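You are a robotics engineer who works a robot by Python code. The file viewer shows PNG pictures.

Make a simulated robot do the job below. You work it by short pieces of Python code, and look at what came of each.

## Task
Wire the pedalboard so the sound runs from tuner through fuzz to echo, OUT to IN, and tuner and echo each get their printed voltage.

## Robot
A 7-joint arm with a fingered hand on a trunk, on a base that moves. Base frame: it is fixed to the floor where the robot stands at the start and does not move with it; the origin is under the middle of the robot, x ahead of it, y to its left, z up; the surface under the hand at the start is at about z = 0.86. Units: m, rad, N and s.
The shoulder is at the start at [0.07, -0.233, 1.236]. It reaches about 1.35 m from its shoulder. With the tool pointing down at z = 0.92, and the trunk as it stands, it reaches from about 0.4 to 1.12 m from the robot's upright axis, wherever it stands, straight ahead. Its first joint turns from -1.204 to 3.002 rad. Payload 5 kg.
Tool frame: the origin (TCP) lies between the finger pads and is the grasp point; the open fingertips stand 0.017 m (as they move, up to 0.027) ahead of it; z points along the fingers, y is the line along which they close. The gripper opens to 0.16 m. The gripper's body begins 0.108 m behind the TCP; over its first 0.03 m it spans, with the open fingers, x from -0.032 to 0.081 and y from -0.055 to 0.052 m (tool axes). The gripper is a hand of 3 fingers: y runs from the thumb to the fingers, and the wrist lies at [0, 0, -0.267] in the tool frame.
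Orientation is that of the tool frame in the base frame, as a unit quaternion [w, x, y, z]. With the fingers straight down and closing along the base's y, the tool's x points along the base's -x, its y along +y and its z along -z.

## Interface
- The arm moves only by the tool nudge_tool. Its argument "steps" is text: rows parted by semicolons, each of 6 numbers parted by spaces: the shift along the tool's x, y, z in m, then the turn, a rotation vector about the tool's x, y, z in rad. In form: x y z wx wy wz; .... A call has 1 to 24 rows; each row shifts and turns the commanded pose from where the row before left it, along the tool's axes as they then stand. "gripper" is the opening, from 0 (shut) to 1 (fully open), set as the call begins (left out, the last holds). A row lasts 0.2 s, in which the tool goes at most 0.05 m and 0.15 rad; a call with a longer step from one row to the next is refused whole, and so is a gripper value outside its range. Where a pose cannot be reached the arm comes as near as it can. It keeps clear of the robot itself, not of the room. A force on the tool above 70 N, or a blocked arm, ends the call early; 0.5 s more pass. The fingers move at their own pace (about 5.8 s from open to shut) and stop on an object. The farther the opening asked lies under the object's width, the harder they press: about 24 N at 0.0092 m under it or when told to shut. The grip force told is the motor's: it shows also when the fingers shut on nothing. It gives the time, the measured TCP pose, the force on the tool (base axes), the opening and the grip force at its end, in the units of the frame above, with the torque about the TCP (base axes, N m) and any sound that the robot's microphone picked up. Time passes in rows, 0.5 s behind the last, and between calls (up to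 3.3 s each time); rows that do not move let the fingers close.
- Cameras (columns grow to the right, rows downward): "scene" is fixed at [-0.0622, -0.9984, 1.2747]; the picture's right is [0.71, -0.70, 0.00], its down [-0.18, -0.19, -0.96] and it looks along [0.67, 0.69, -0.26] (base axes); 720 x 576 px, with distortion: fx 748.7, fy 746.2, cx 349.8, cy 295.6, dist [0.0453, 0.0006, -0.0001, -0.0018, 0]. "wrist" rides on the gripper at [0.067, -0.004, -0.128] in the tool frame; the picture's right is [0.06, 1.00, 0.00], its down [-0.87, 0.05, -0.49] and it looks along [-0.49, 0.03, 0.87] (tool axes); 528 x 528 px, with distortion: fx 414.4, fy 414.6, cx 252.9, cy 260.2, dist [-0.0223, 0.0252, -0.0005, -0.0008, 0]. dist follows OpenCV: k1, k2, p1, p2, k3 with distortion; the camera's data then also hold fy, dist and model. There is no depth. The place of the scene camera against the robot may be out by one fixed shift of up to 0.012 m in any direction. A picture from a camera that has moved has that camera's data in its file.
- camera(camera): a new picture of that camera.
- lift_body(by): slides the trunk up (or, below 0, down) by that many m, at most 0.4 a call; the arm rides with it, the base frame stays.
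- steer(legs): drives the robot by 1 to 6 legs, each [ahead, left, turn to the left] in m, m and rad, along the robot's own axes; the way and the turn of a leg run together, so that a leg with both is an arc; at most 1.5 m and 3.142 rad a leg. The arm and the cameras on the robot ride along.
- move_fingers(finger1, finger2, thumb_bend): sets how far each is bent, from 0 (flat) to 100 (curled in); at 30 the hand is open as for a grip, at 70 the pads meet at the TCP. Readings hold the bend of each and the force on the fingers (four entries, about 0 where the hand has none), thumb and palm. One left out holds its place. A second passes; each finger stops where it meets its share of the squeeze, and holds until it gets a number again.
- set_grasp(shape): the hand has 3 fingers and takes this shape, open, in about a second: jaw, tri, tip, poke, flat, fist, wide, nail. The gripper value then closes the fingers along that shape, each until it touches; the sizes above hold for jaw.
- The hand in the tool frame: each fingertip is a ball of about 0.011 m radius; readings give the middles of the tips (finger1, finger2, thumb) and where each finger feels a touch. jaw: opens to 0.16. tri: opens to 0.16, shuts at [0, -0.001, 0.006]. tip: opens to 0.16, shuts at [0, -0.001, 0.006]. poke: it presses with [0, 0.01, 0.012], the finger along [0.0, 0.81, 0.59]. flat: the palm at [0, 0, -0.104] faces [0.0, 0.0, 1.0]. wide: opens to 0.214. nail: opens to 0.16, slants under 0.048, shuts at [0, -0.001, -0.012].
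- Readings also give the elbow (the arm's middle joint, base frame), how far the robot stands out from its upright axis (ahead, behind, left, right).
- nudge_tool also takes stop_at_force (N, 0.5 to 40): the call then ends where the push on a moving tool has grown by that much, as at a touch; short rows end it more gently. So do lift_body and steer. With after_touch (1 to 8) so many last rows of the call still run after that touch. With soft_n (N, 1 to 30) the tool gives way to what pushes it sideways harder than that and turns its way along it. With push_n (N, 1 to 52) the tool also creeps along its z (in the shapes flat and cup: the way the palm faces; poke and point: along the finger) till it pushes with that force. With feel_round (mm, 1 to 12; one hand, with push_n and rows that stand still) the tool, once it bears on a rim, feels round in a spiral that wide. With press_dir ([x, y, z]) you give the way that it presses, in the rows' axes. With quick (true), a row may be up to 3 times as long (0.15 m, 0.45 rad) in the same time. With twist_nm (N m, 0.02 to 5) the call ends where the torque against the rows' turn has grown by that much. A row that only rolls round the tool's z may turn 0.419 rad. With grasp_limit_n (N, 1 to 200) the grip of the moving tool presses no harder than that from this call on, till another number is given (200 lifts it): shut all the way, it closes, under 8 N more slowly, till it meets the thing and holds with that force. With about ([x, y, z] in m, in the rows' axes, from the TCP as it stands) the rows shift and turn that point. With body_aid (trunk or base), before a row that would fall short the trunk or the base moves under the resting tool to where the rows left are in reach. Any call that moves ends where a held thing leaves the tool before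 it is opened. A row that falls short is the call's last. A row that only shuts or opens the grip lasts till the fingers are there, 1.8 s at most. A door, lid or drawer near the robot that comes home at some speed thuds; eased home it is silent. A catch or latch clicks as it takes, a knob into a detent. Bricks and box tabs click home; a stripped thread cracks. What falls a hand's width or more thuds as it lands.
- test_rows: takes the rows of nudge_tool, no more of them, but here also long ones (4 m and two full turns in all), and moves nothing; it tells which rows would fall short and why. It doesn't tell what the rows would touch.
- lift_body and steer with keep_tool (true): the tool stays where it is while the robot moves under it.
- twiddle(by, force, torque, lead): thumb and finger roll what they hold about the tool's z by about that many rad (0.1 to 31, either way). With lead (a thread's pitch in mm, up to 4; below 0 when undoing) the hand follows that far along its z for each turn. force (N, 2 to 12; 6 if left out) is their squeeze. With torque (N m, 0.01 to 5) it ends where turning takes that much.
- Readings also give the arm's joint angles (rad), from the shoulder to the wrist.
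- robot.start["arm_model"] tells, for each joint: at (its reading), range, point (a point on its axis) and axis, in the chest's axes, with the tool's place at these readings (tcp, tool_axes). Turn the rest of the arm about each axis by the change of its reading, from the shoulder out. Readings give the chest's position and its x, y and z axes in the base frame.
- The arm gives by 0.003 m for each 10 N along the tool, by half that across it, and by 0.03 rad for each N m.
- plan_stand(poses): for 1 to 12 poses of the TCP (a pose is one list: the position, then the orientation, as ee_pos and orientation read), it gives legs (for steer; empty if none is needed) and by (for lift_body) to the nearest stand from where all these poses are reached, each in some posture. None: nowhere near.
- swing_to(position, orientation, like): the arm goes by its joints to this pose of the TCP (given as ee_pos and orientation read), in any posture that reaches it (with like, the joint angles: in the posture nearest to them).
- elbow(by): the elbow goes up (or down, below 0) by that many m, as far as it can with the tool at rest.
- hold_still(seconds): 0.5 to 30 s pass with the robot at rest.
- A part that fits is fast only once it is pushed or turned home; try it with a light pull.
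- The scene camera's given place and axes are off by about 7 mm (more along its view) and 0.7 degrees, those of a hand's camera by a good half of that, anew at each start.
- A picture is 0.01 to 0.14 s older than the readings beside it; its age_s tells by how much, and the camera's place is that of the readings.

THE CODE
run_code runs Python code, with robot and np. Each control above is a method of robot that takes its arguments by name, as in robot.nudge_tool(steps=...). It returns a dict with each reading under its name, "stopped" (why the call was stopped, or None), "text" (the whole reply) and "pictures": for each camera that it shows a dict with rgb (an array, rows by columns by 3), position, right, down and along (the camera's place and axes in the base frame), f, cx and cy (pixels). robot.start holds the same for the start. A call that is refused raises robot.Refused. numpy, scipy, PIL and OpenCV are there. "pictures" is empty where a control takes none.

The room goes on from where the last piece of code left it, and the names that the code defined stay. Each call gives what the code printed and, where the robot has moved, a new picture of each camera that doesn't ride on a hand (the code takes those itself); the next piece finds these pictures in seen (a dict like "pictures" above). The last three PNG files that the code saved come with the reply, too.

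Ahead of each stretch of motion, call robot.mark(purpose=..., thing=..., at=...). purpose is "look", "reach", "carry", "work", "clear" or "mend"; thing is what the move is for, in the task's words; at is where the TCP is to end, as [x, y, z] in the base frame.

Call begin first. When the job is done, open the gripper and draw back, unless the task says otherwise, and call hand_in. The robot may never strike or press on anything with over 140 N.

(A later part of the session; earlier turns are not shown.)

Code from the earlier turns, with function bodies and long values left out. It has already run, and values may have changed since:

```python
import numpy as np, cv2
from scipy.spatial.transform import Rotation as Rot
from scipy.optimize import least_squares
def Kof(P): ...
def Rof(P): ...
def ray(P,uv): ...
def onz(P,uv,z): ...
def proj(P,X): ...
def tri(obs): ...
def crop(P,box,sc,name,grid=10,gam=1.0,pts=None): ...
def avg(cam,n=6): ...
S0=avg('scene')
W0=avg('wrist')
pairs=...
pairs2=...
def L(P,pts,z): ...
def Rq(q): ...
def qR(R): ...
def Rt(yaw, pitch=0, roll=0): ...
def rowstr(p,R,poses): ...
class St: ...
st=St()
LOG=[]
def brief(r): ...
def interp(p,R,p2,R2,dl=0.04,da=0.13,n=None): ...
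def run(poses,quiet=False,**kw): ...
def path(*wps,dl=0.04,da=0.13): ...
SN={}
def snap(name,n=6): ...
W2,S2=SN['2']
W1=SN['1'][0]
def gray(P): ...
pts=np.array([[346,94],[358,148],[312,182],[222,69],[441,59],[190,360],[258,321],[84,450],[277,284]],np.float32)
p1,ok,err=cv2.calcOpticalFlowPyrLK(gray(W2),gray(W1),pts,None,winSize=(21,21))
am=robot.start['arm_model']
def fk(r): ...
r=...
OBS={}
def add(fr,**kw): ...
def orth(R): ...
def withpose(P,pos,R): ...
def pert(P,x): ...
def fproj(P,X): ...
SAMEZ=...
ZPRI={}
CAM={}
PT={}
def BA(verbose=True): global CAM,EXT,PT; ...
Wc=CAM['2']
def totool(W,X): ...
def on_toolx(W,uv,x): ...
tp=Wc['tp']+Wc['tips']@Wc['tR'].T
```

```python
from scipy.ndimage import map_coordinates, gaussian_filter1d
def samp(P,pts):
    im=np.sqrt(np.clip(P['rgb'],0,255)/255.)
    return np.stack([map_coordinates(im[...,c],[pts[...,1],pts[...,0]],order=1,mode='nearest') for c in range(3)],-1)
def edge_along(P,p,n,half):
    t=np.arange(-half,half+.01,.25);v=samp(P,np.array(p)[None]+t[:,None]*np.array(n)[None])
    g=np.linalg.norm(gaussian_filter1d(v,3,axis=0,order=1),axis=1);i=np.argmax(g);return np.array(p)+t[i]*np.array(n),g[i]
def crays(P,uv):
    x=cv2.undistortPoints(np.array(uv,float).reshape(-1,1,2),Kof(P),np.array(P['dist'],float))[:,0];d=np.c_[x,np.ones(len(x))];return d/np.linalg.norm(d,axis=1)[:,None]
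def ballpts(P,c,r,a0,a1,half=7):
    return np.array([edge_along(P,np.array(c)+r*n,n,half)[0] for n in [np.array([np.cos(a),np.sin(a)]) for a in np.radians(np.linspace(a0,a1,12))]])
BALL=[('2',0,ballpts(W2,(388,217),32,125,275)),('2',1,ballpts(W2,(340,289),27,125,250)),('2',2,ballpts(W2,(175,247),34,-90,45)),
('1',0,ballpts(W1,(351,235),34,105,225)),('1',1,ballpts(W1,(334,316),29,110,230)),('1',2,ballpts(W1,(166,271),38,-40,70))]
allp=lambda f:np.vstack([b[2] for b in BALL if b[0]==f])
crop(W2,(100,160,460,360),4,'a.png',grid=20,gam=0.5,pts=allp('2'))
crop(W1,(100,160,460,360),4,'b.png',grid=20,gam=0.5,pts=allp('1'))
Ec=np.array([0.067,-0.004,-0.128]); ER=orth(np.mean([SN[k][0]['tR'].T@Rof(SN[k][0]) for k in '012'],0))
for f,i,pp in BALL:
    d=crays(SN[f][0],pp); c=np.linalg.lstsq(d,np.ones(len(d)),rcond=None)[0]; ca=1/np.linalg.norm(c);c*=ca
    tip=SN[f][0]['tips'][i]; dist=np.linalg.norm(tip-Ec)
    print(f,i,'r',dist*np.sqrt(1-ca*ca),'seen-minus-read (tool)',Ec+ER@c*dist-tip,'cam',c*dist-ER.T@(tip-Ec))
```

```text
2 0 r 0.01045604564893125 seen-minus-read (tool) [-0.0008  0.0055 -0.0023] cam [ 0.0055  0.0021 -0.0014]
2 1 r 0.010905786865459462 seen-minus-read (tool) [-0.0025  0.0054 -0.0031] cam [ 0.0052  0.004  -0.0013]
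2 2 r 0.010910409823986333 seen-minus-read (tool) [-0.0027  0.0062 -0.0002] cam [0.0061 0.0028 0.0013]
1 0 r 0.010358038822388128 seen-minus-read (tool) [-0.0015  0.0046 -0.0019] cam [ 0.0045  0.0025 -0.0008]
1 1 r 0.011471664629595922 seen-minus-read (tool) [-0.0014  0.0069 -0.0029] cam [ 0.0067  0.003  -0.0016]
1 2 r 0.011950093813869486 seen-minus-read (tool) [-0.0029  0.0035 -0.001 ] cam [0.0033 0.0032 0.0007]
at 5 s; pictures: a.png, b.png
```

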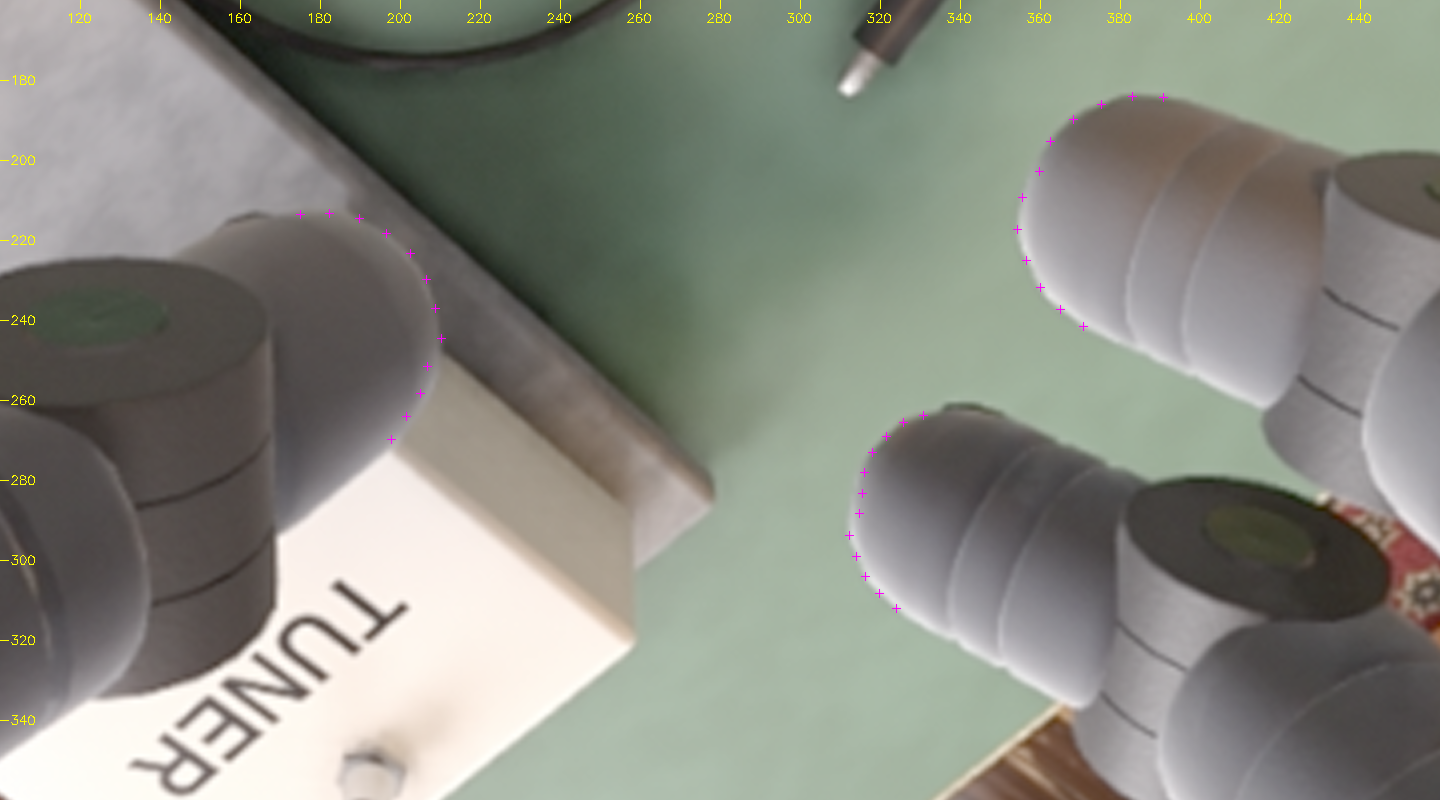

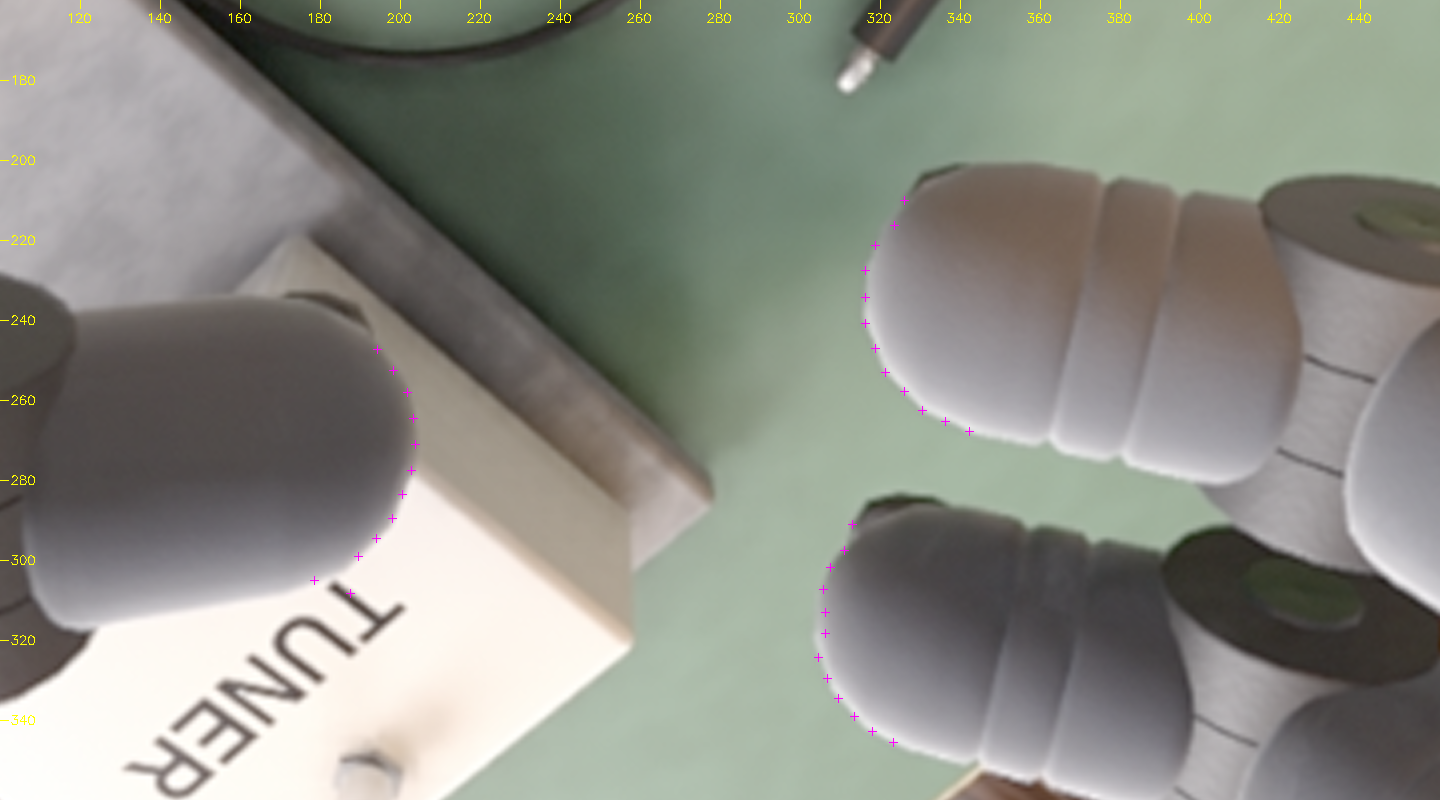

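```python
BOBS=[]
def addball(f,i,pp):
    d=crays(SN[f][0],pp); tip=SN[f][0]['tips'][i].copy(); tip[0]=[0.015,-0.015,0][i]; rad=[0.0107,0.0107,0.0117][i]
    ca=np.sqrt(1-(rad/np.linalg.norm(tip-Ec))**2)
    c0=np.linalg.lstsq(d,np.ones(len(d)),rcond=None)[0]
    so=least_squares(lambda x:(np.arccos(d@(np.r_[x,1]/np.linalg.norm(np.r_[x,1])))-np.arccos(ca))*414,c0[:2]/c0[2],loss='soft_l1')
    BOBS.append((tip,so.x))
for b in BALL: addball(*b)
def ext(e): return Ec+ER@e[:3],ER@Rot.from_rotvec(e[3:]).as_matrix()
def extra(x):
    c,R=ext(x[6:12]);out=[]
    for tip,xy in BOBS:
        v=R.T@(tip-c);out+=list((v[:2]-xy*v[2])/0.0009)
    return np.array(out)
def BA(verbose=True,show=None):
    global CAM,PT,EXT
    names=[k for k in OBS if len(OBS[k])>=2]; frs=sorted({f for k in names for f in OBS[k] if f!='S'})
    raw=lambda f:S0 if f=='S' else SN[f][0]
    X0=np.array([PT[k] if k in PT else tri([(cam(f),uv) for f,uv in OBS[k].items()])[0] for k in names])
    nf=len(frs); x0=np.r_[np.zeros(12+6*nf),X0.ravel()]
    idx={f:[i for i,k in enumerate(names) if f in OBS[k]] for f in frs+['S']}
    uvs={f:np.array([OBS[names[i]][f] for i in idx[f]]) for f in idx}
    def cams(x):
        C={'S':pert(S0,x[:6])}
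        for i,f in enumerate(frs): C[f]=pert(raw(f),x[6:12]+x[12+6*i:18+6*i])
        return C
    def res(x):
        C=cams(x);X=x[12+6*nf:].reshape(-1,3)
        r=[extra(x),x[:3]/np.array([.007,.007,.01]),x[3:6]/.01,x[6:9]/.003,x[9:12]/.006,(x[12:12+6*nf].reshape(-1,6)/np.array([.001]*3+[.003]*3)).ravel()]
        for f in idx: r.append(((fproj(C[f],X[idx[f]])-uvs[f])/(0.35 if f=='S' else 0.7)).ravel())
        for g in SAMEZ:
            z=np.array([X[names.index(k),2] for k in g if k in names])
            if len(z)>1:r.append((z-z.mean())/0.0004)
        r.append(np.array([(X[names.index(k),2]-z)/s for k,(z,s) in ZPRI.items()]))
        return np.concatenate(r)
    so=least_squares(res,x0,loss='soft_l1',f_scale=2,x_scale=0.001,max_nfev=25);x=so.x
    CAM=cams(x);PT.update(dict(zip(names,x[12+6*nf:].reshape(-1,3))));EXT=x[6:12]
    print('cost',so.cost,'scene',x[:6],'wrist',EXT)
    if verbose:
        for k in names:
            if show is None or show in OBS[k]: print(k,PT[k],{f:np.round(fproj(CAM[f],PT[k])[0]-uv,1).tolist() for f,uv in OBS[k].items()})
def cam(f): return CAM[f] if f in CAM else pert(SN[f][0],EXT)
def scn(f):
    Q=dict(CAM['S']);Q['rgb']=SN[f][1]['rgb'];return Q
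def toolpose(f):
    C=cam(f);c,R=ext(EXT);Rw=Rof(C)@R.T;return C['position']-Rw@c,Rw
BA(False)
for k in('k1tip','k1face','k1back','k1rear','y2tip','t12','bc'):print(k,PT[k])
for f in '02': print(toolpose(f)[0]-SN[f][0]['tp'])
def hd(v): return np.degrees(np.arctan2(v[1],v[0]))
def uv_(deg): return np.array([np.cos(np.radians(deg)),np.sin(np.radians(deg)),0])
psi=hd(PT['k1tip']-PT['k1rear']); g=PT['k1face']-0.0175*uv_(psi); R=Rt(psi+27)
CP=np.array([-0.0075,0,0.0]); pg=g-R@CP; pg[2]=0.864+0.017+0.025; print(psi,pg)
r=run(path(([pg[0]-0.005,pg[1]-0.003,0.95],R),(pg,R,0.025)))
r=robot.move_fingers(finger1=66,finger2=65,thumb_bend=65); st.last=r; brief(r)
W,S=snap('3')
crop(W,(0,0,528,528),2,'a.png',grid=20,gam=0.7,pts=fproj(cam('3'),np.array([PT[k] for k in PT])))
u=fproj(CAM['S'],st.p)[0].astype(int); crop(S,(u[0]-70,u[1]-80,u[0]+70,u[1]+40),8,'b.png',gam=0.7)
```

```text
cost 20.159605605371 scene [-0.0064  0.0042  0.0099 -0.0062 -0.004  -0.0026] wrist [-0.0058 -0.0016  0.0023  0.0109  0.0056 -0.0001]
k1tip [ 0.825  -0.0916  0.8661]
k1face [ 0.8249 -0.0841  0.8662]
k1back [ 0.8241 -0.0605  0.8674]
k1rear [ 0.8237 -0.0521  0.8678]
y2tip [ 0.8367 -0.0523  0.8689]
t12 [ 0.7384 -0.23    0.8952]
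bc [ 0.5931 -0.1271  0.8751]
[ 0.0024  0.0014 -0.0025]
[ 0.0021 -0.0007 -0.0015]
-88.05266178966399 [ 0.8207 -0.06    0.906 ]
t 6.8 p [0.8234, -0.0586, 0.9069] ypr [-61.08   0.1    0.06] F [-0.3, -0.2, -0.3] T [0.03, -0.01, 0.03] gap 0.0593 gf 0.1 stop None
   tips [[0.0143, 0.0399, 0.006], [-0.0154, 0.0313, 0.0068], [0.0001, -0.0318, 0.006]] ff [0.0, 0.0, 0.1, 0.0, 0.0, 0.0] q [1.976, 0.323, -2.147, 1.628, -1.11, 0.349, 2.342]
    joints allow a turn about the tool's z of : [0.698, -5.411]
t 7.6 p [0.8229, -0.0593, 0.9083] ypr [-61.08   0.1    0.06] F [0.4, -0.3, 0.5] T [0.0, -0.02, 0.04] gap 0.0312 gf 0.2 stop None
   tips [[0.0149, 0.0221, 0.0073], [-0.015, 0.0217, 0.0063], [0.0001, -0.0223, 0.0045]] ff [0.0, 0.0, 0.0, 0.0, 0.0, 0.0] q [1.976, 0.323, -2.147, 1.63, -1.11, 0.347, 2.344]
    mean force : [0.0, -0.19, 0.06]
at 8 s; pictures: scene, a.png, b.png
```

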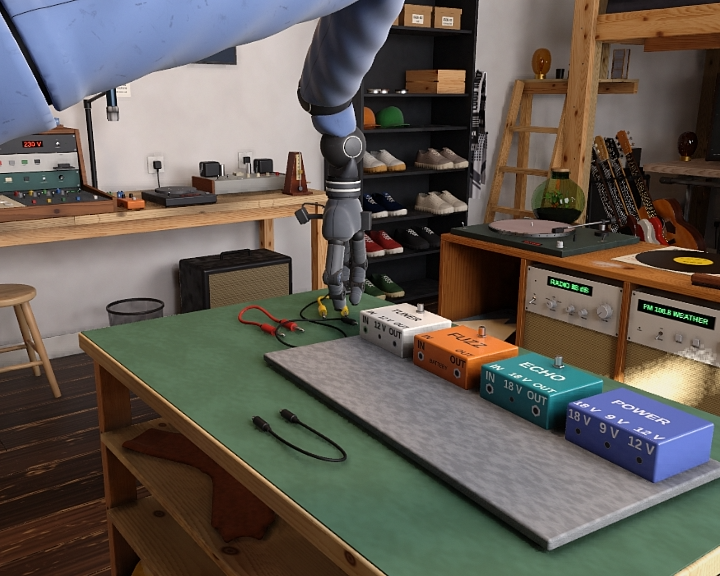

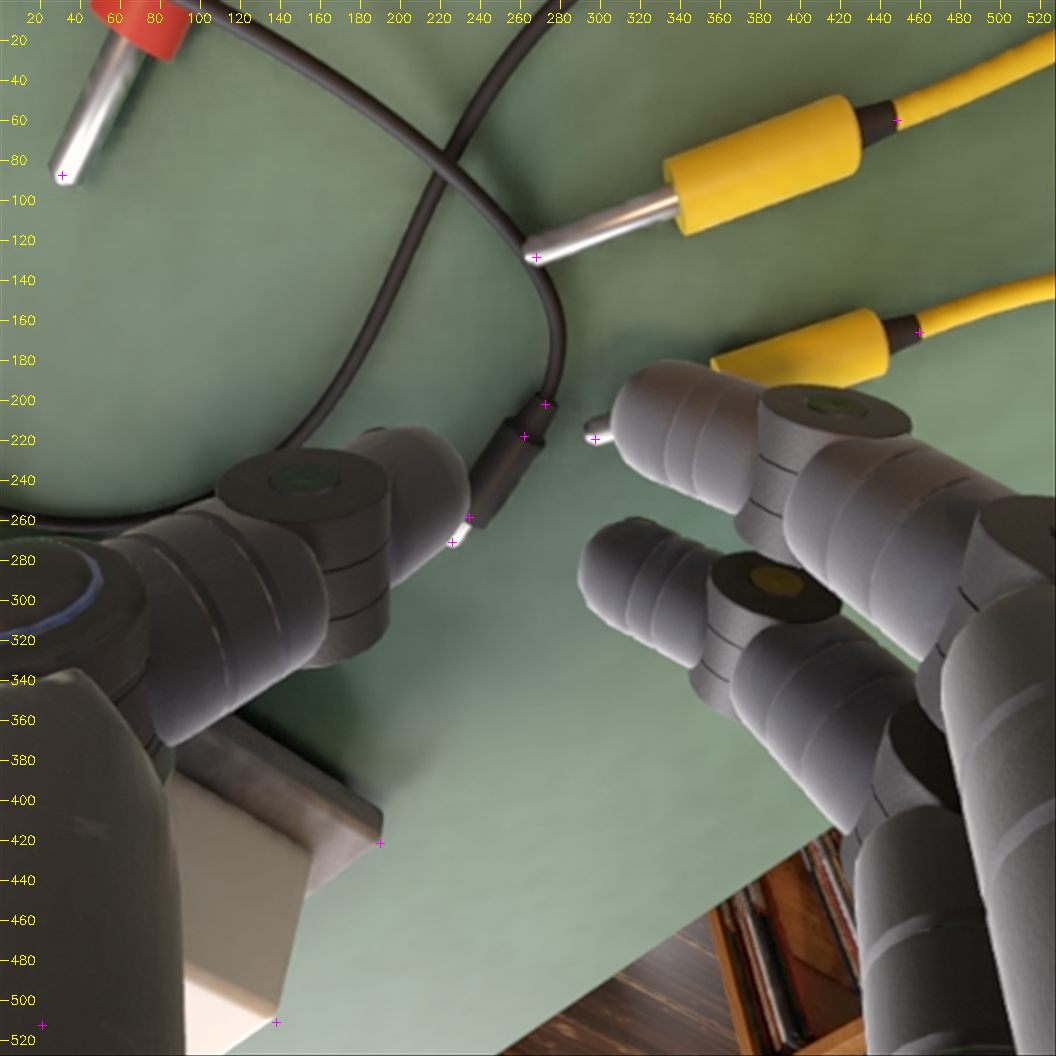

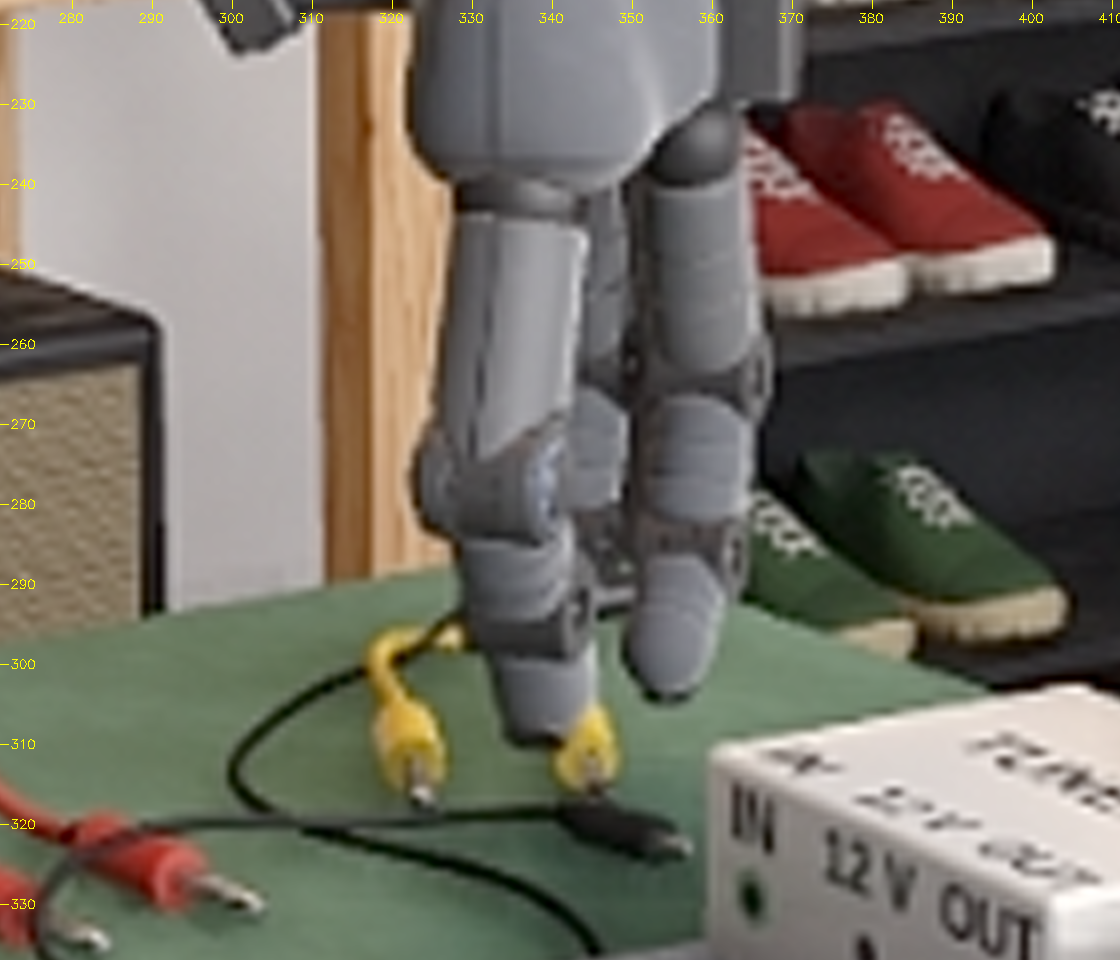

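```python
W3=SN['3'][0]
crop(W3,(200,170,330,300),8,'a.png',gam=0.55,pts=fproj(cam('3'),np.array([PT[k] for k in PT])))
crop(W3,(240,30,480,190),6,'b.png',gam=0.7,pts=fproj(cam('3'),np.array([PT[k] for k in PT])))
tp,tR=toolpose('3'); print(tp,SN['3'][0]['tp'])
for k in('k1tip','k1face','k1back','k1rear','y2tip'):print(k,tR.T@(PT[k]-tp))
print(fproj(CAM['S'],tp+W3['tips']@tR.T))
```

```text
[ 0.8234 -0.0586  0.905 ] [ 0.8229 -0.0593  0.9083]
k1tip [-0.0296 -0.0148  0.0389]
k1face [-0.0229 -0.0113  0.0388]
k1back [-0.002  -0.0005  0.0376]
k1rear [0.0056 0.0032 0.0373]
y2tip [-0.0009  0.0144  0.0362]
[[338.3582 298.0504]
 [354.0859 298.8771]
 [338.7236 303.8543]]
at 8 s; pictures: a.png, b.png
```

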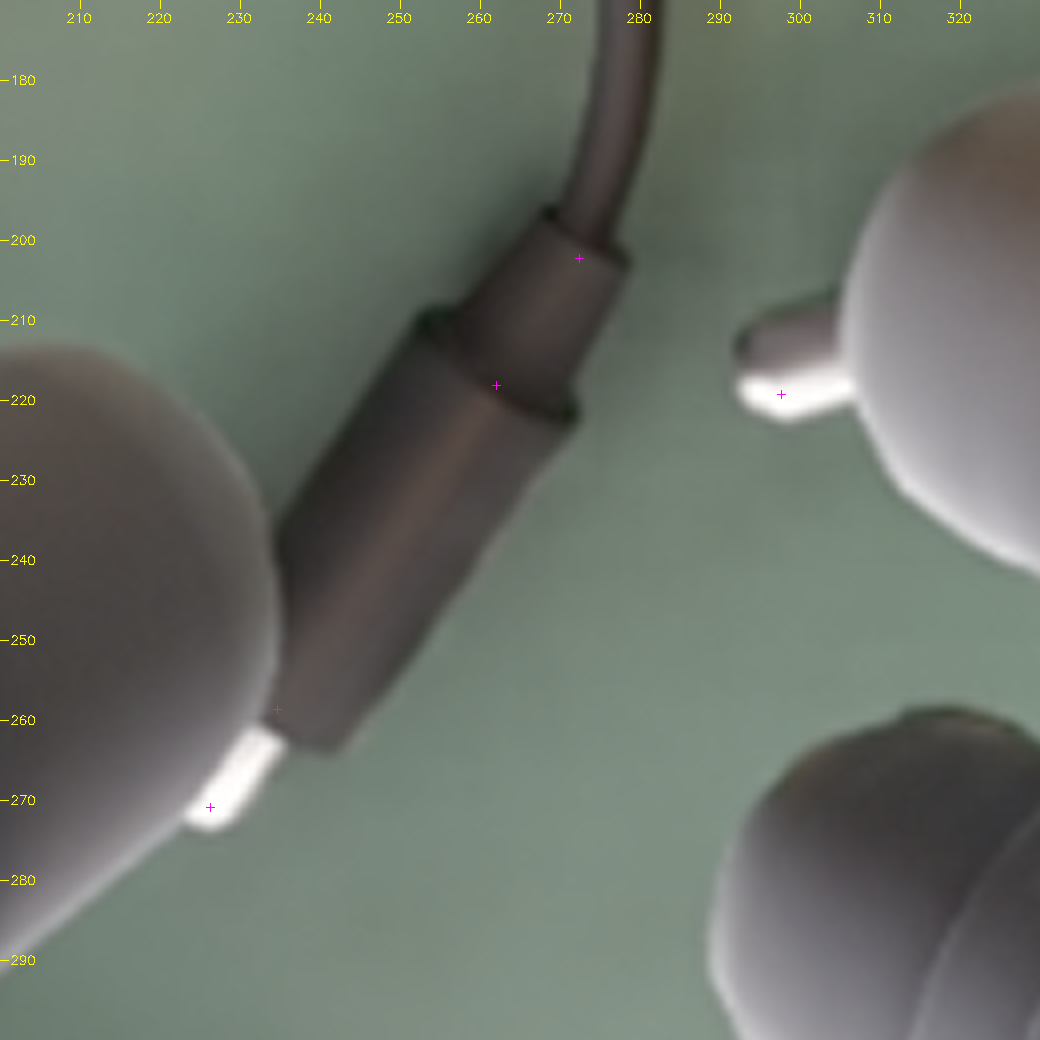

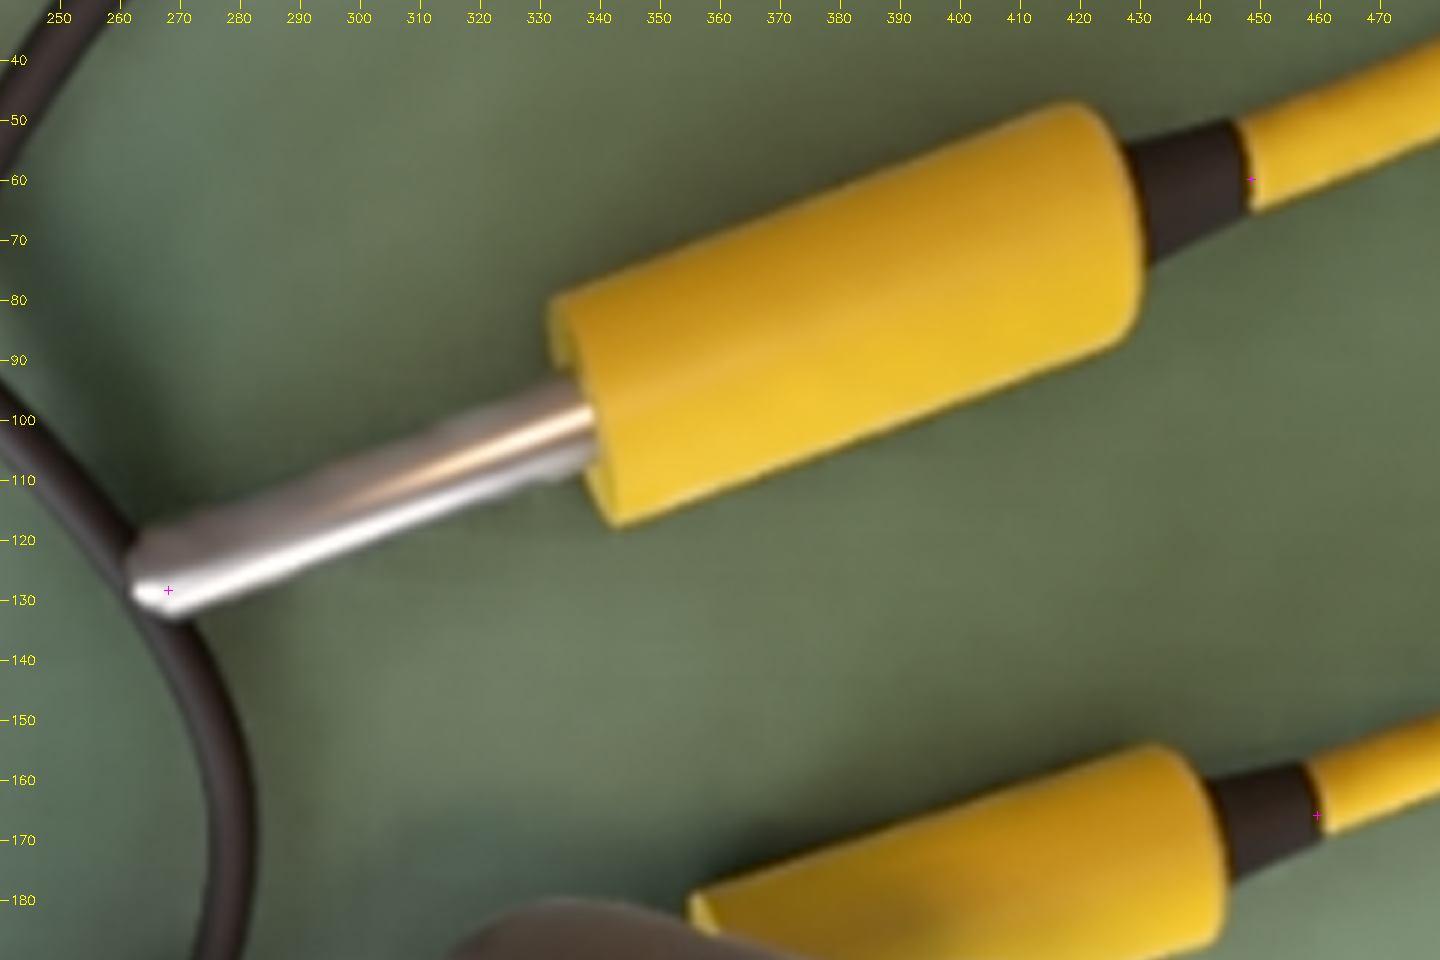

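```python
add('3',k1tip=(226.3,268.8),k1face=(234.6,258),k1back=(262.5,215.6),k1rear=(273.5,199.4),y2tip=(297.8,215.6),y1tip=(268,125.3),y1rear=(447.3,57.6),y2rear=(459.3,162.8),r2tip=(32,85),bc2=(191,420.5),tBL=(138,509))
addball('3',0,ballpts(W3,(337,212),32,125,275));addball('3',1,ballpts(W3,(316,287),27,125,250));addball('3',2,ballpts(W3,(201,247),34,-90,45))
BA(show='3')
tp,tR=toolpose('3'); print(tp,SN['3'][0]['tp'])
for k in('k1tip','k1face','k1back','k1rear','y2tip'):print(k,tR.T@(PT[k]-tp))
C=cam('3'); print('dia',L(C,[(252.5,209.3),(272.5,222)],PT['k1back'][2]),L(C,[(332.5,79.5),(342.7,117.5)],PT['y1tip'][2]),'body',L(C,[(337.6,98.5),(423.5,66.5)],PT['y1tip'][2]),'pin',L(C,[(337.6,98.5),(261.5,127.5)],PT['y1tip'][2]),L(C,[(300,105.5),(304.5,119)],PT['y1tip'][2]))
print(fproj(CAM['S'],tp+W3['tips']@tR.T))
```

```text
cost 23.857987237051724 scene [-0.0053  0.0046  0.0078 -0.0066 -0.0052 -0.0031] wrist [-0.0058 -0.0014  0.0025  0.0129  0.006  -0.0006]
tBL [ 0.8417 -0.1915  0.9204] {'S': [0.1, -0.1], '0': [-0.4, -0.3], '2': [-0.0, -0.3], '3': [0.1, -0.0]}
y1tip [ 0.805  -0.0275  0.8676] {'0': [0.4, -0.2], '2': [-0.1, 0.2], 'S': [-0.1, -0.0], '3': [0.1, 0.1]}
y2tip [ 0.8364 -0.0516  0.8676] {'0': [0.2, 0.0], '2': [0.1, -0.2], 'S': [-0.3, 0.3], '3': [0.0, 0.5]}
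y1rear [0.8457 0.0266 0.8676] {'0': [-0.6, 0.1], '2': [-0.3, 0.0], '3': [0.2, -0.2]}
y2rear [0.8775 0.002  0.8676] {'0': [0.1, 0.2], '2': [-0.1, -0.2], '3': [0.0, 0.1]}
k1tip [ 0.8248 -0.0913  0.865 ] {'0': [-0.2, -0.3], '2': [-0.0, -0.3], 'S': [0.2, -0.1], '3': [0.0, -0.1]}
k1face [ 0.8246 -0.0837  0.8663] {'0': [0.1, 0.4], '2': [0.0, 0.5], '3': [-0.1, -0.3]}
k1back [ 0.824 -0.06   0.866] {'0': [-0.1, 0.1], '2': [0.1, -0.1], '3': [-0.0, -0.0]}
k1rear [ 0.8239 -0.0515  0.8658] {'0': [-0.2, 0.1], '2': [0.2, -0.1], '3': [-0.1, -0.0]}
r2tip [ 0.7251 -0.062   0.8676] {'0': [0.2, 0.1], '2': [0.1, 0.1], 'S': [-0.2, 0.1], '3': [-0.0, 0.1]}
bc2 [ 0.8554 -0.1788  0.8742] {'0': [-0.5, -0.1], '2': [0.6, 0.1], '3': [-0.2, -0.2]}
[ 0.8235 -0.0588  0.9051] [ 0.8229 -0.0593  0.9083]
k1tip [-0.029  -0.0148  0.0401]
k1face [-0.0223 -0.0114  0.0388]
k1back [-0.0013 -0.0003  0.0391]
k1rear [0.0062 0.0037 0.0394]
y2tip [0.0001 0.0145 0.0376]
dia 0.010427741819838602 0.014200836526509168 body 0.03181782887722697 pin 0.02999467580592907 0.005233128887551362
[[338.808  297.4447]
 [354.5066 298.2928]
 [339.1391 303.2447]]
at 8 s; pictures: none, as the robot has not moved
```

```python
Z=np.array([0,0,1.])
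p1=st.p+st.R@np.array([0.0006,-0.003,0.012])
r=run(path((p1,None),(p1-0.012*Z,None),(p1-0.020*Z,None,0.0008)),stop_at_force=2.0)
print(r['text'])
W,S=snap('4')
crop(W,(130,140,400,380),4,'a.png',gam=0.6)
def scrop(f,c=None,w=60,h=45,sc=10,name='b.png',gam=0.7,pts=None):
    S=SN[f][1];u=fproj(CAM['S'],st.p if c is None else c)[0].astype(int); crop(S,(u[0]-w,u[1]-h,u[0]+w,u[1]+h),sc,name,gam=gam,pts=pts)
scrop('4')
```

```text
t 11.0 p [0.8191, -0.0589, 0.8786] ypr [-61.08   0.1    0.06] F [-0.3, -1.0, 2.6] T [0.0, 0.01, -0.03] gap 0.0282 gf 0.9 stop stopped in row 11: the force on the tool changed by as much as was asked; the commanded pose now lies on the row's line, as far along as the tool got
   tips [[0.0154, 0.0187, 0.0062], [-0.015, 0.0217, 0.0063], [0.0001, -0.0223, 0.0045]] ff [0.0, 0.0, 0.0, 0.0, 1.9, 0.0] q [1.948, 0.319, -2.161, 1.634, -1.086, 0.319, 2.353]
    touch : [None, None, [0.001, -0.0239, 0.0188]]
    joints allow a turn about the tool's z of : [0.698, -5.411]
    stopped in row 11 : the force on the tool changed by as much as was asked; the commanded pose now lies on the row's line, as far along as the tool got
time_s: 11.0
ee_pos: [0.8191, -0.0589, 0.8786]
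orientation: [0.001, 0.508, 0.861, 0.0]
wrist_force: [-0.3, -1.0, 2.6]
torque: [0.0, 0.01, -0.03]
finger_gap: 0.0282
gripper_force: 0.9
shape: fingers
bend: [66.0, 65.0, 66.0]
finger forces: [0.0, 0.0, 0.0, 0.0, 1.9, 0.0]
fingertips: [[0.0154, 0.0187, 0.0062], [-0.015, 0.0217, 0.0063], [0.0001, -0.0223, 0.0045]]
touch: [-, -, [0.001, -0.0239, 0.0188]]
joint angles: [1.948, 0.319, -2.161, 1.634, -1.086, 0.319, 2.353]
elbow: [0.5812, -0.3776, 1.4149]
joints allow a turn about the tool's z of: [0.698, -5.411]
trunk travel left (down, up): [-0.625, 0.315]
robot x, y, heading: [-0.0003, 0.0019, -0.0]
stands out: [0.894, 0.28, 0.28, 0.478]
chest position: [0.0056, -0.0037, 1.2344]
chest axes: [[1.0, 0.0, -0.005], [0.0, 1.0, 0.0026], [0.005, -0.0026, 1.0]]
stopped in row 11: the force on the tool changed by as much as was asked; the commanded pose now lies on the row's line, as far along as the tool got
at 11 s; pictures: scene, a.png, b.png
```

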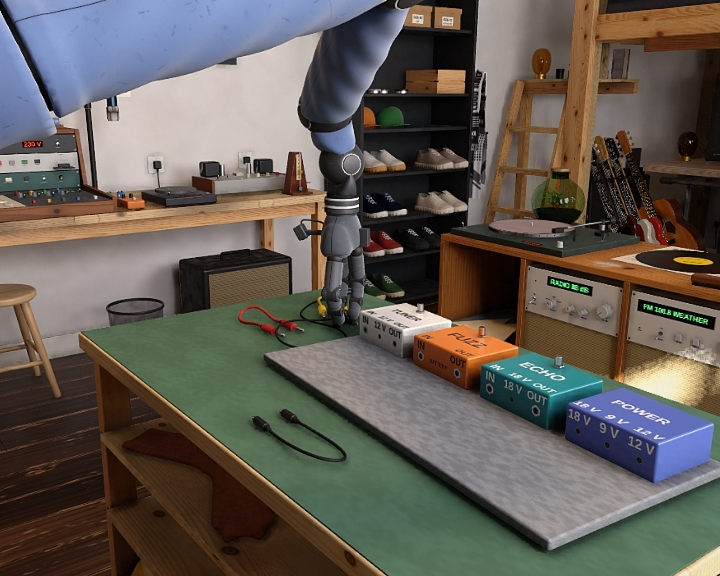

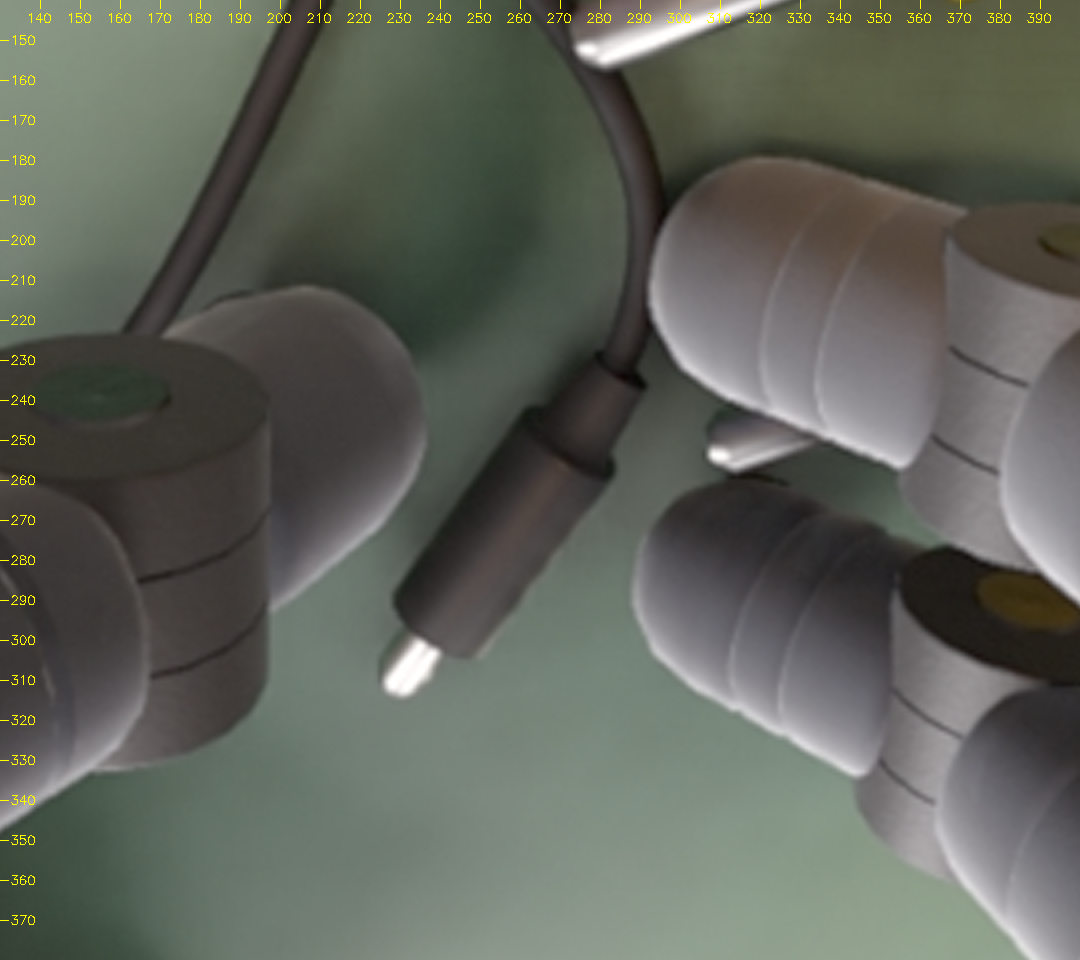

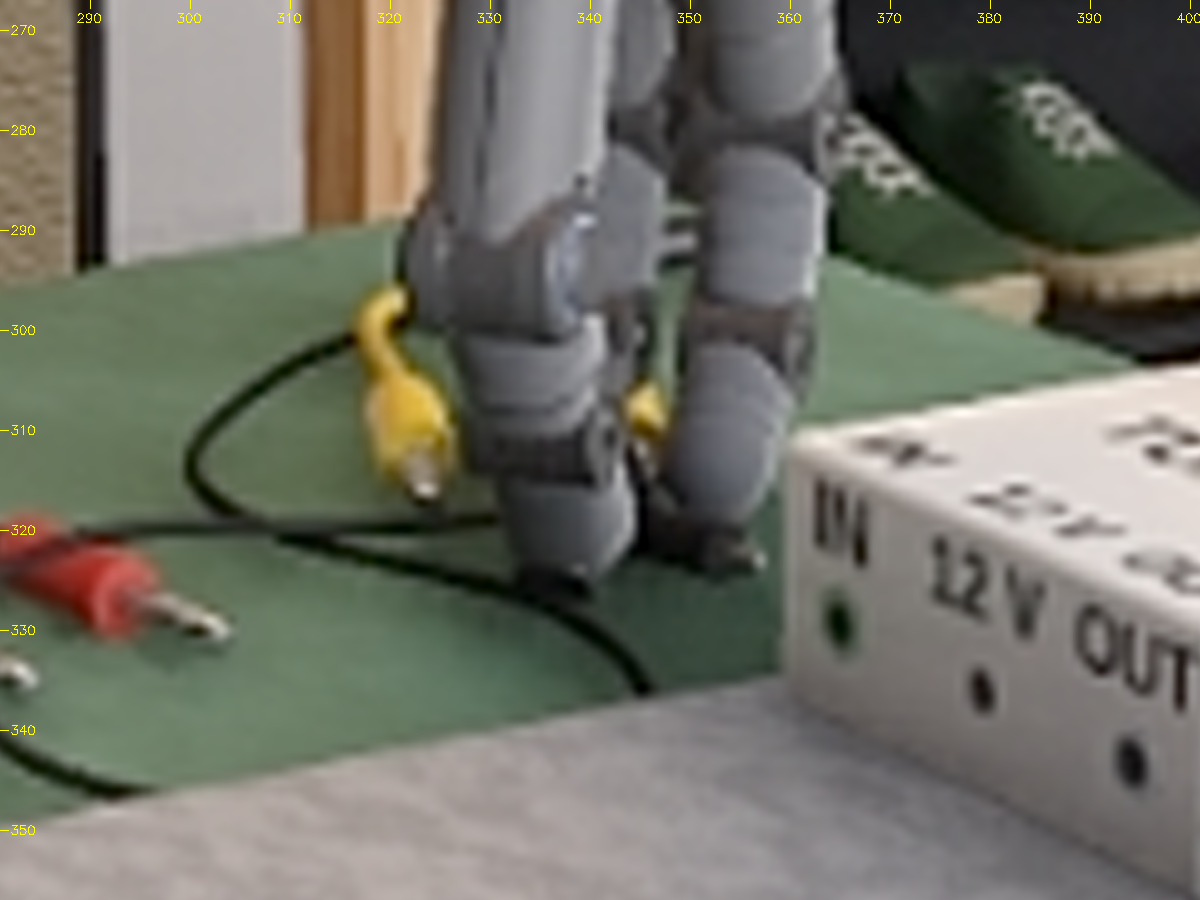

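```python
r=robot.move_fingers(finger2=73,thumb_bend=73); st.last=r; brief(r); print(r['bend'])
W,S=snap('5')
crop(W,(130,140,400,380),4,'a.png',gam=0.6); scrop('5')
```

```text
t 12.0 p [0.8185, -0.0577, 0.8798] ypr [-60.93   0.08   0.31] F [1.9, 0.1, 2.0] T [0.01, 0.01, 0.0] gap 0.016 gf 8.3 stop None
   tips [[0.0151, 0.0173, 0.0065], [-0.015, 0.007, 0.0045], [0.001, -0.0088, 0.0022]] ff [0.0, 8.8, 0.0, 0.0, 8.2, 0.0] q [1.948, 0.321, -2.159, 1.635, -1.086, 0.316, 2.354]
    mean force : [0.32, 0.14, 1.45]
    touch : [None, [-0.0093, 0.0045, 0.015], [-0.0038, -0.0029, 0.0099]]
[66.0, 72.0, 71.0]
at 12 s; pictures: scene, a.png, b.png
```

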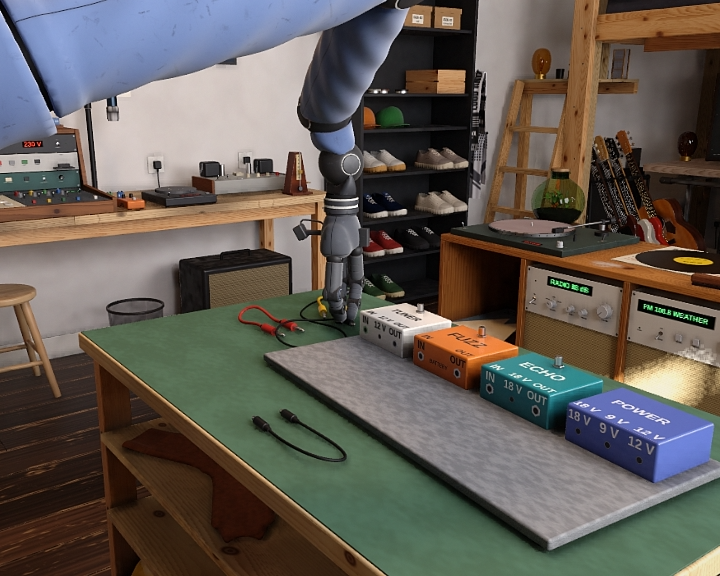

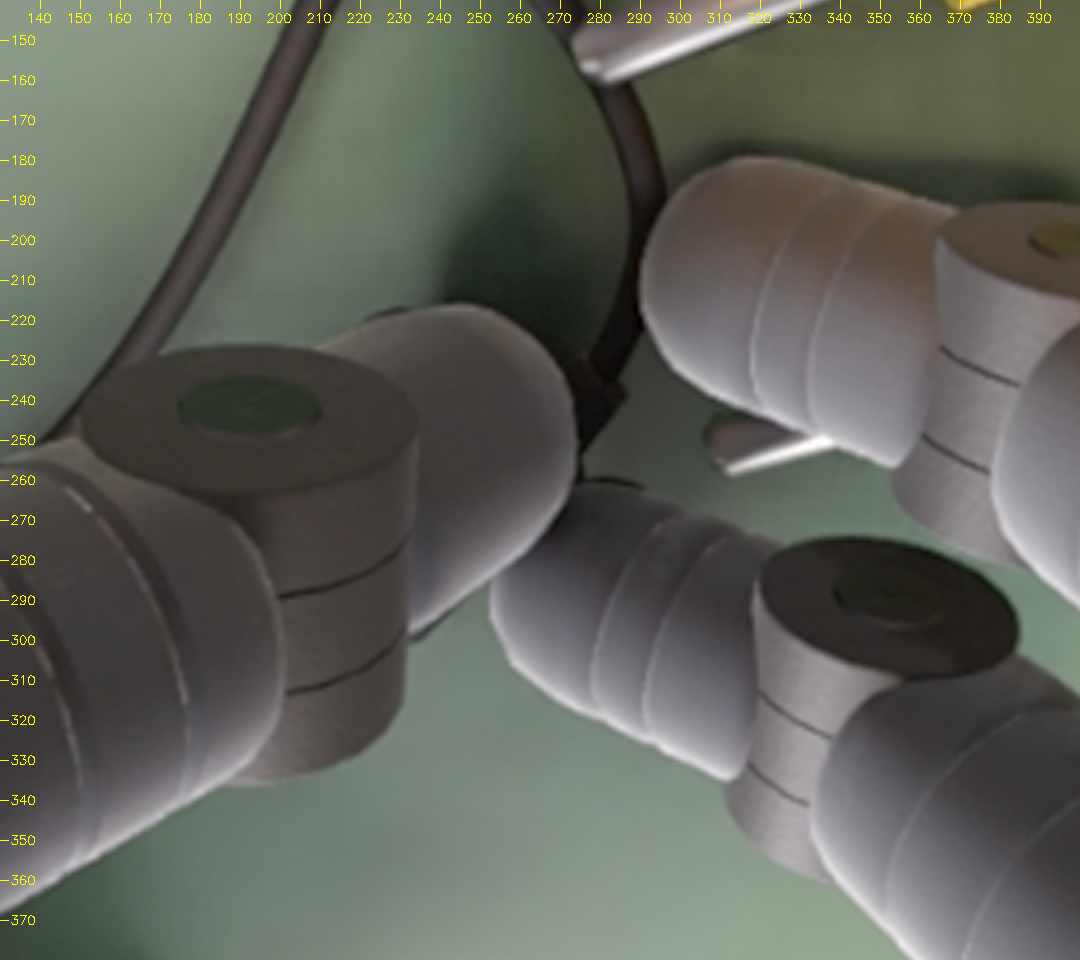

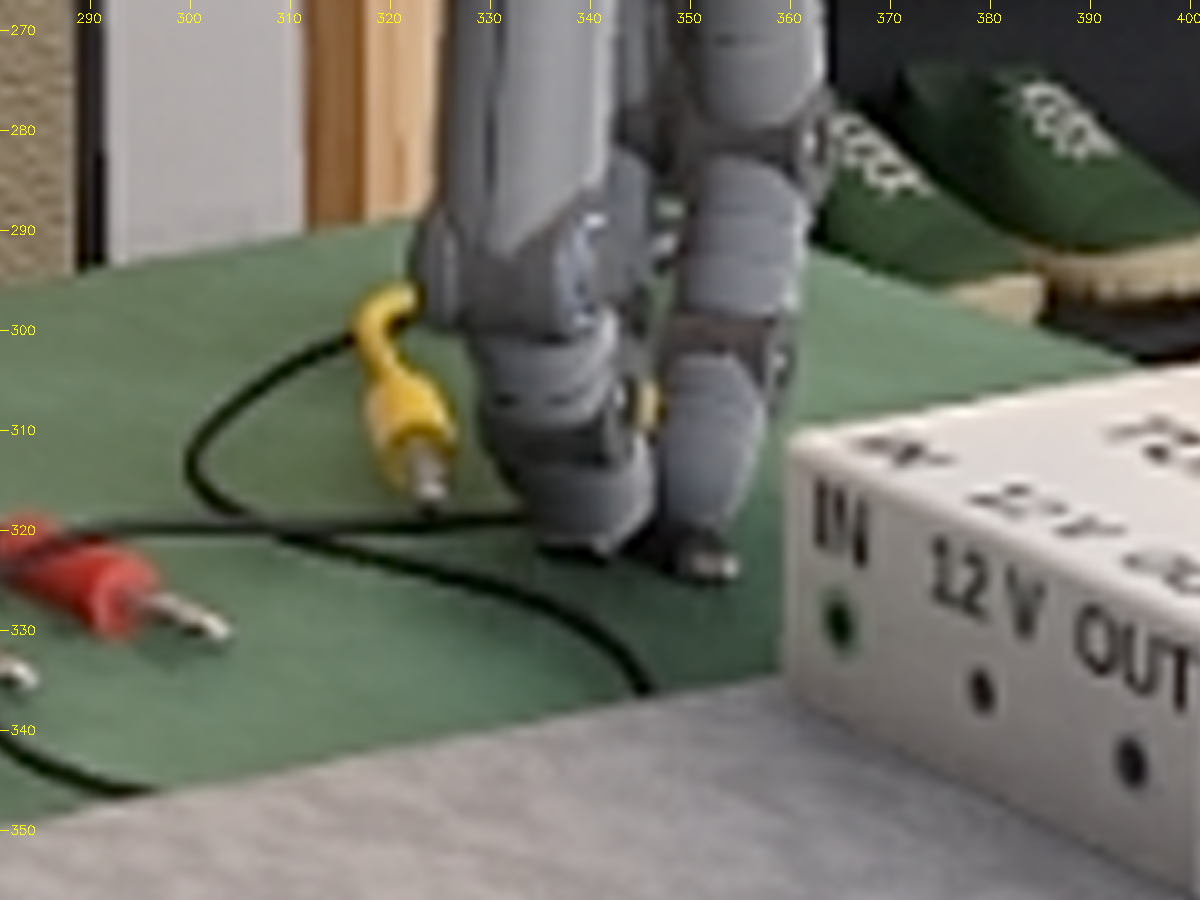

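```python
robot.mark(purpose='carry',thing='plug of the long power lead, to tuner 12 V',at=[0.70,-0.226,0.908])
r=run(path((st.p+0.016*Z,None,0.004)))
W,S=snap('6')
crop(W,(130,140,400,380),4,'a.png',gam=0.5); scrop('6',w=40,h=35,sc=14)
```

```text
t 13.4 p [0.8188, -0.0598, 0.8938] ypr [-60.93   0.14   0.21] F [-0.5, -0.3, -0.3] T [-0.01, 0.02, -0.02] gap 0.0162 gf 9.0 stop None
   tips [[0.0151, 0.0173, 0.0065], [-0.015, 0.007, 0.0045], [0.001, -0.0088, 0.0022]] ff [0.1, 9.1, 0.1, 0.0, 8.5, 0.0] q [1.963, 0.326, -2.149, 1.641, -1.101, 0.33, 2.351]
    touch : [None, [-0.0087, 0.0023, 0.0154], [-0.0042, -0.0033, 0.0102]]
    joints allow a turn about the tool's z of : [0.698, -5.411]
at 13 s; pictures: scene, a.png, b.png
```

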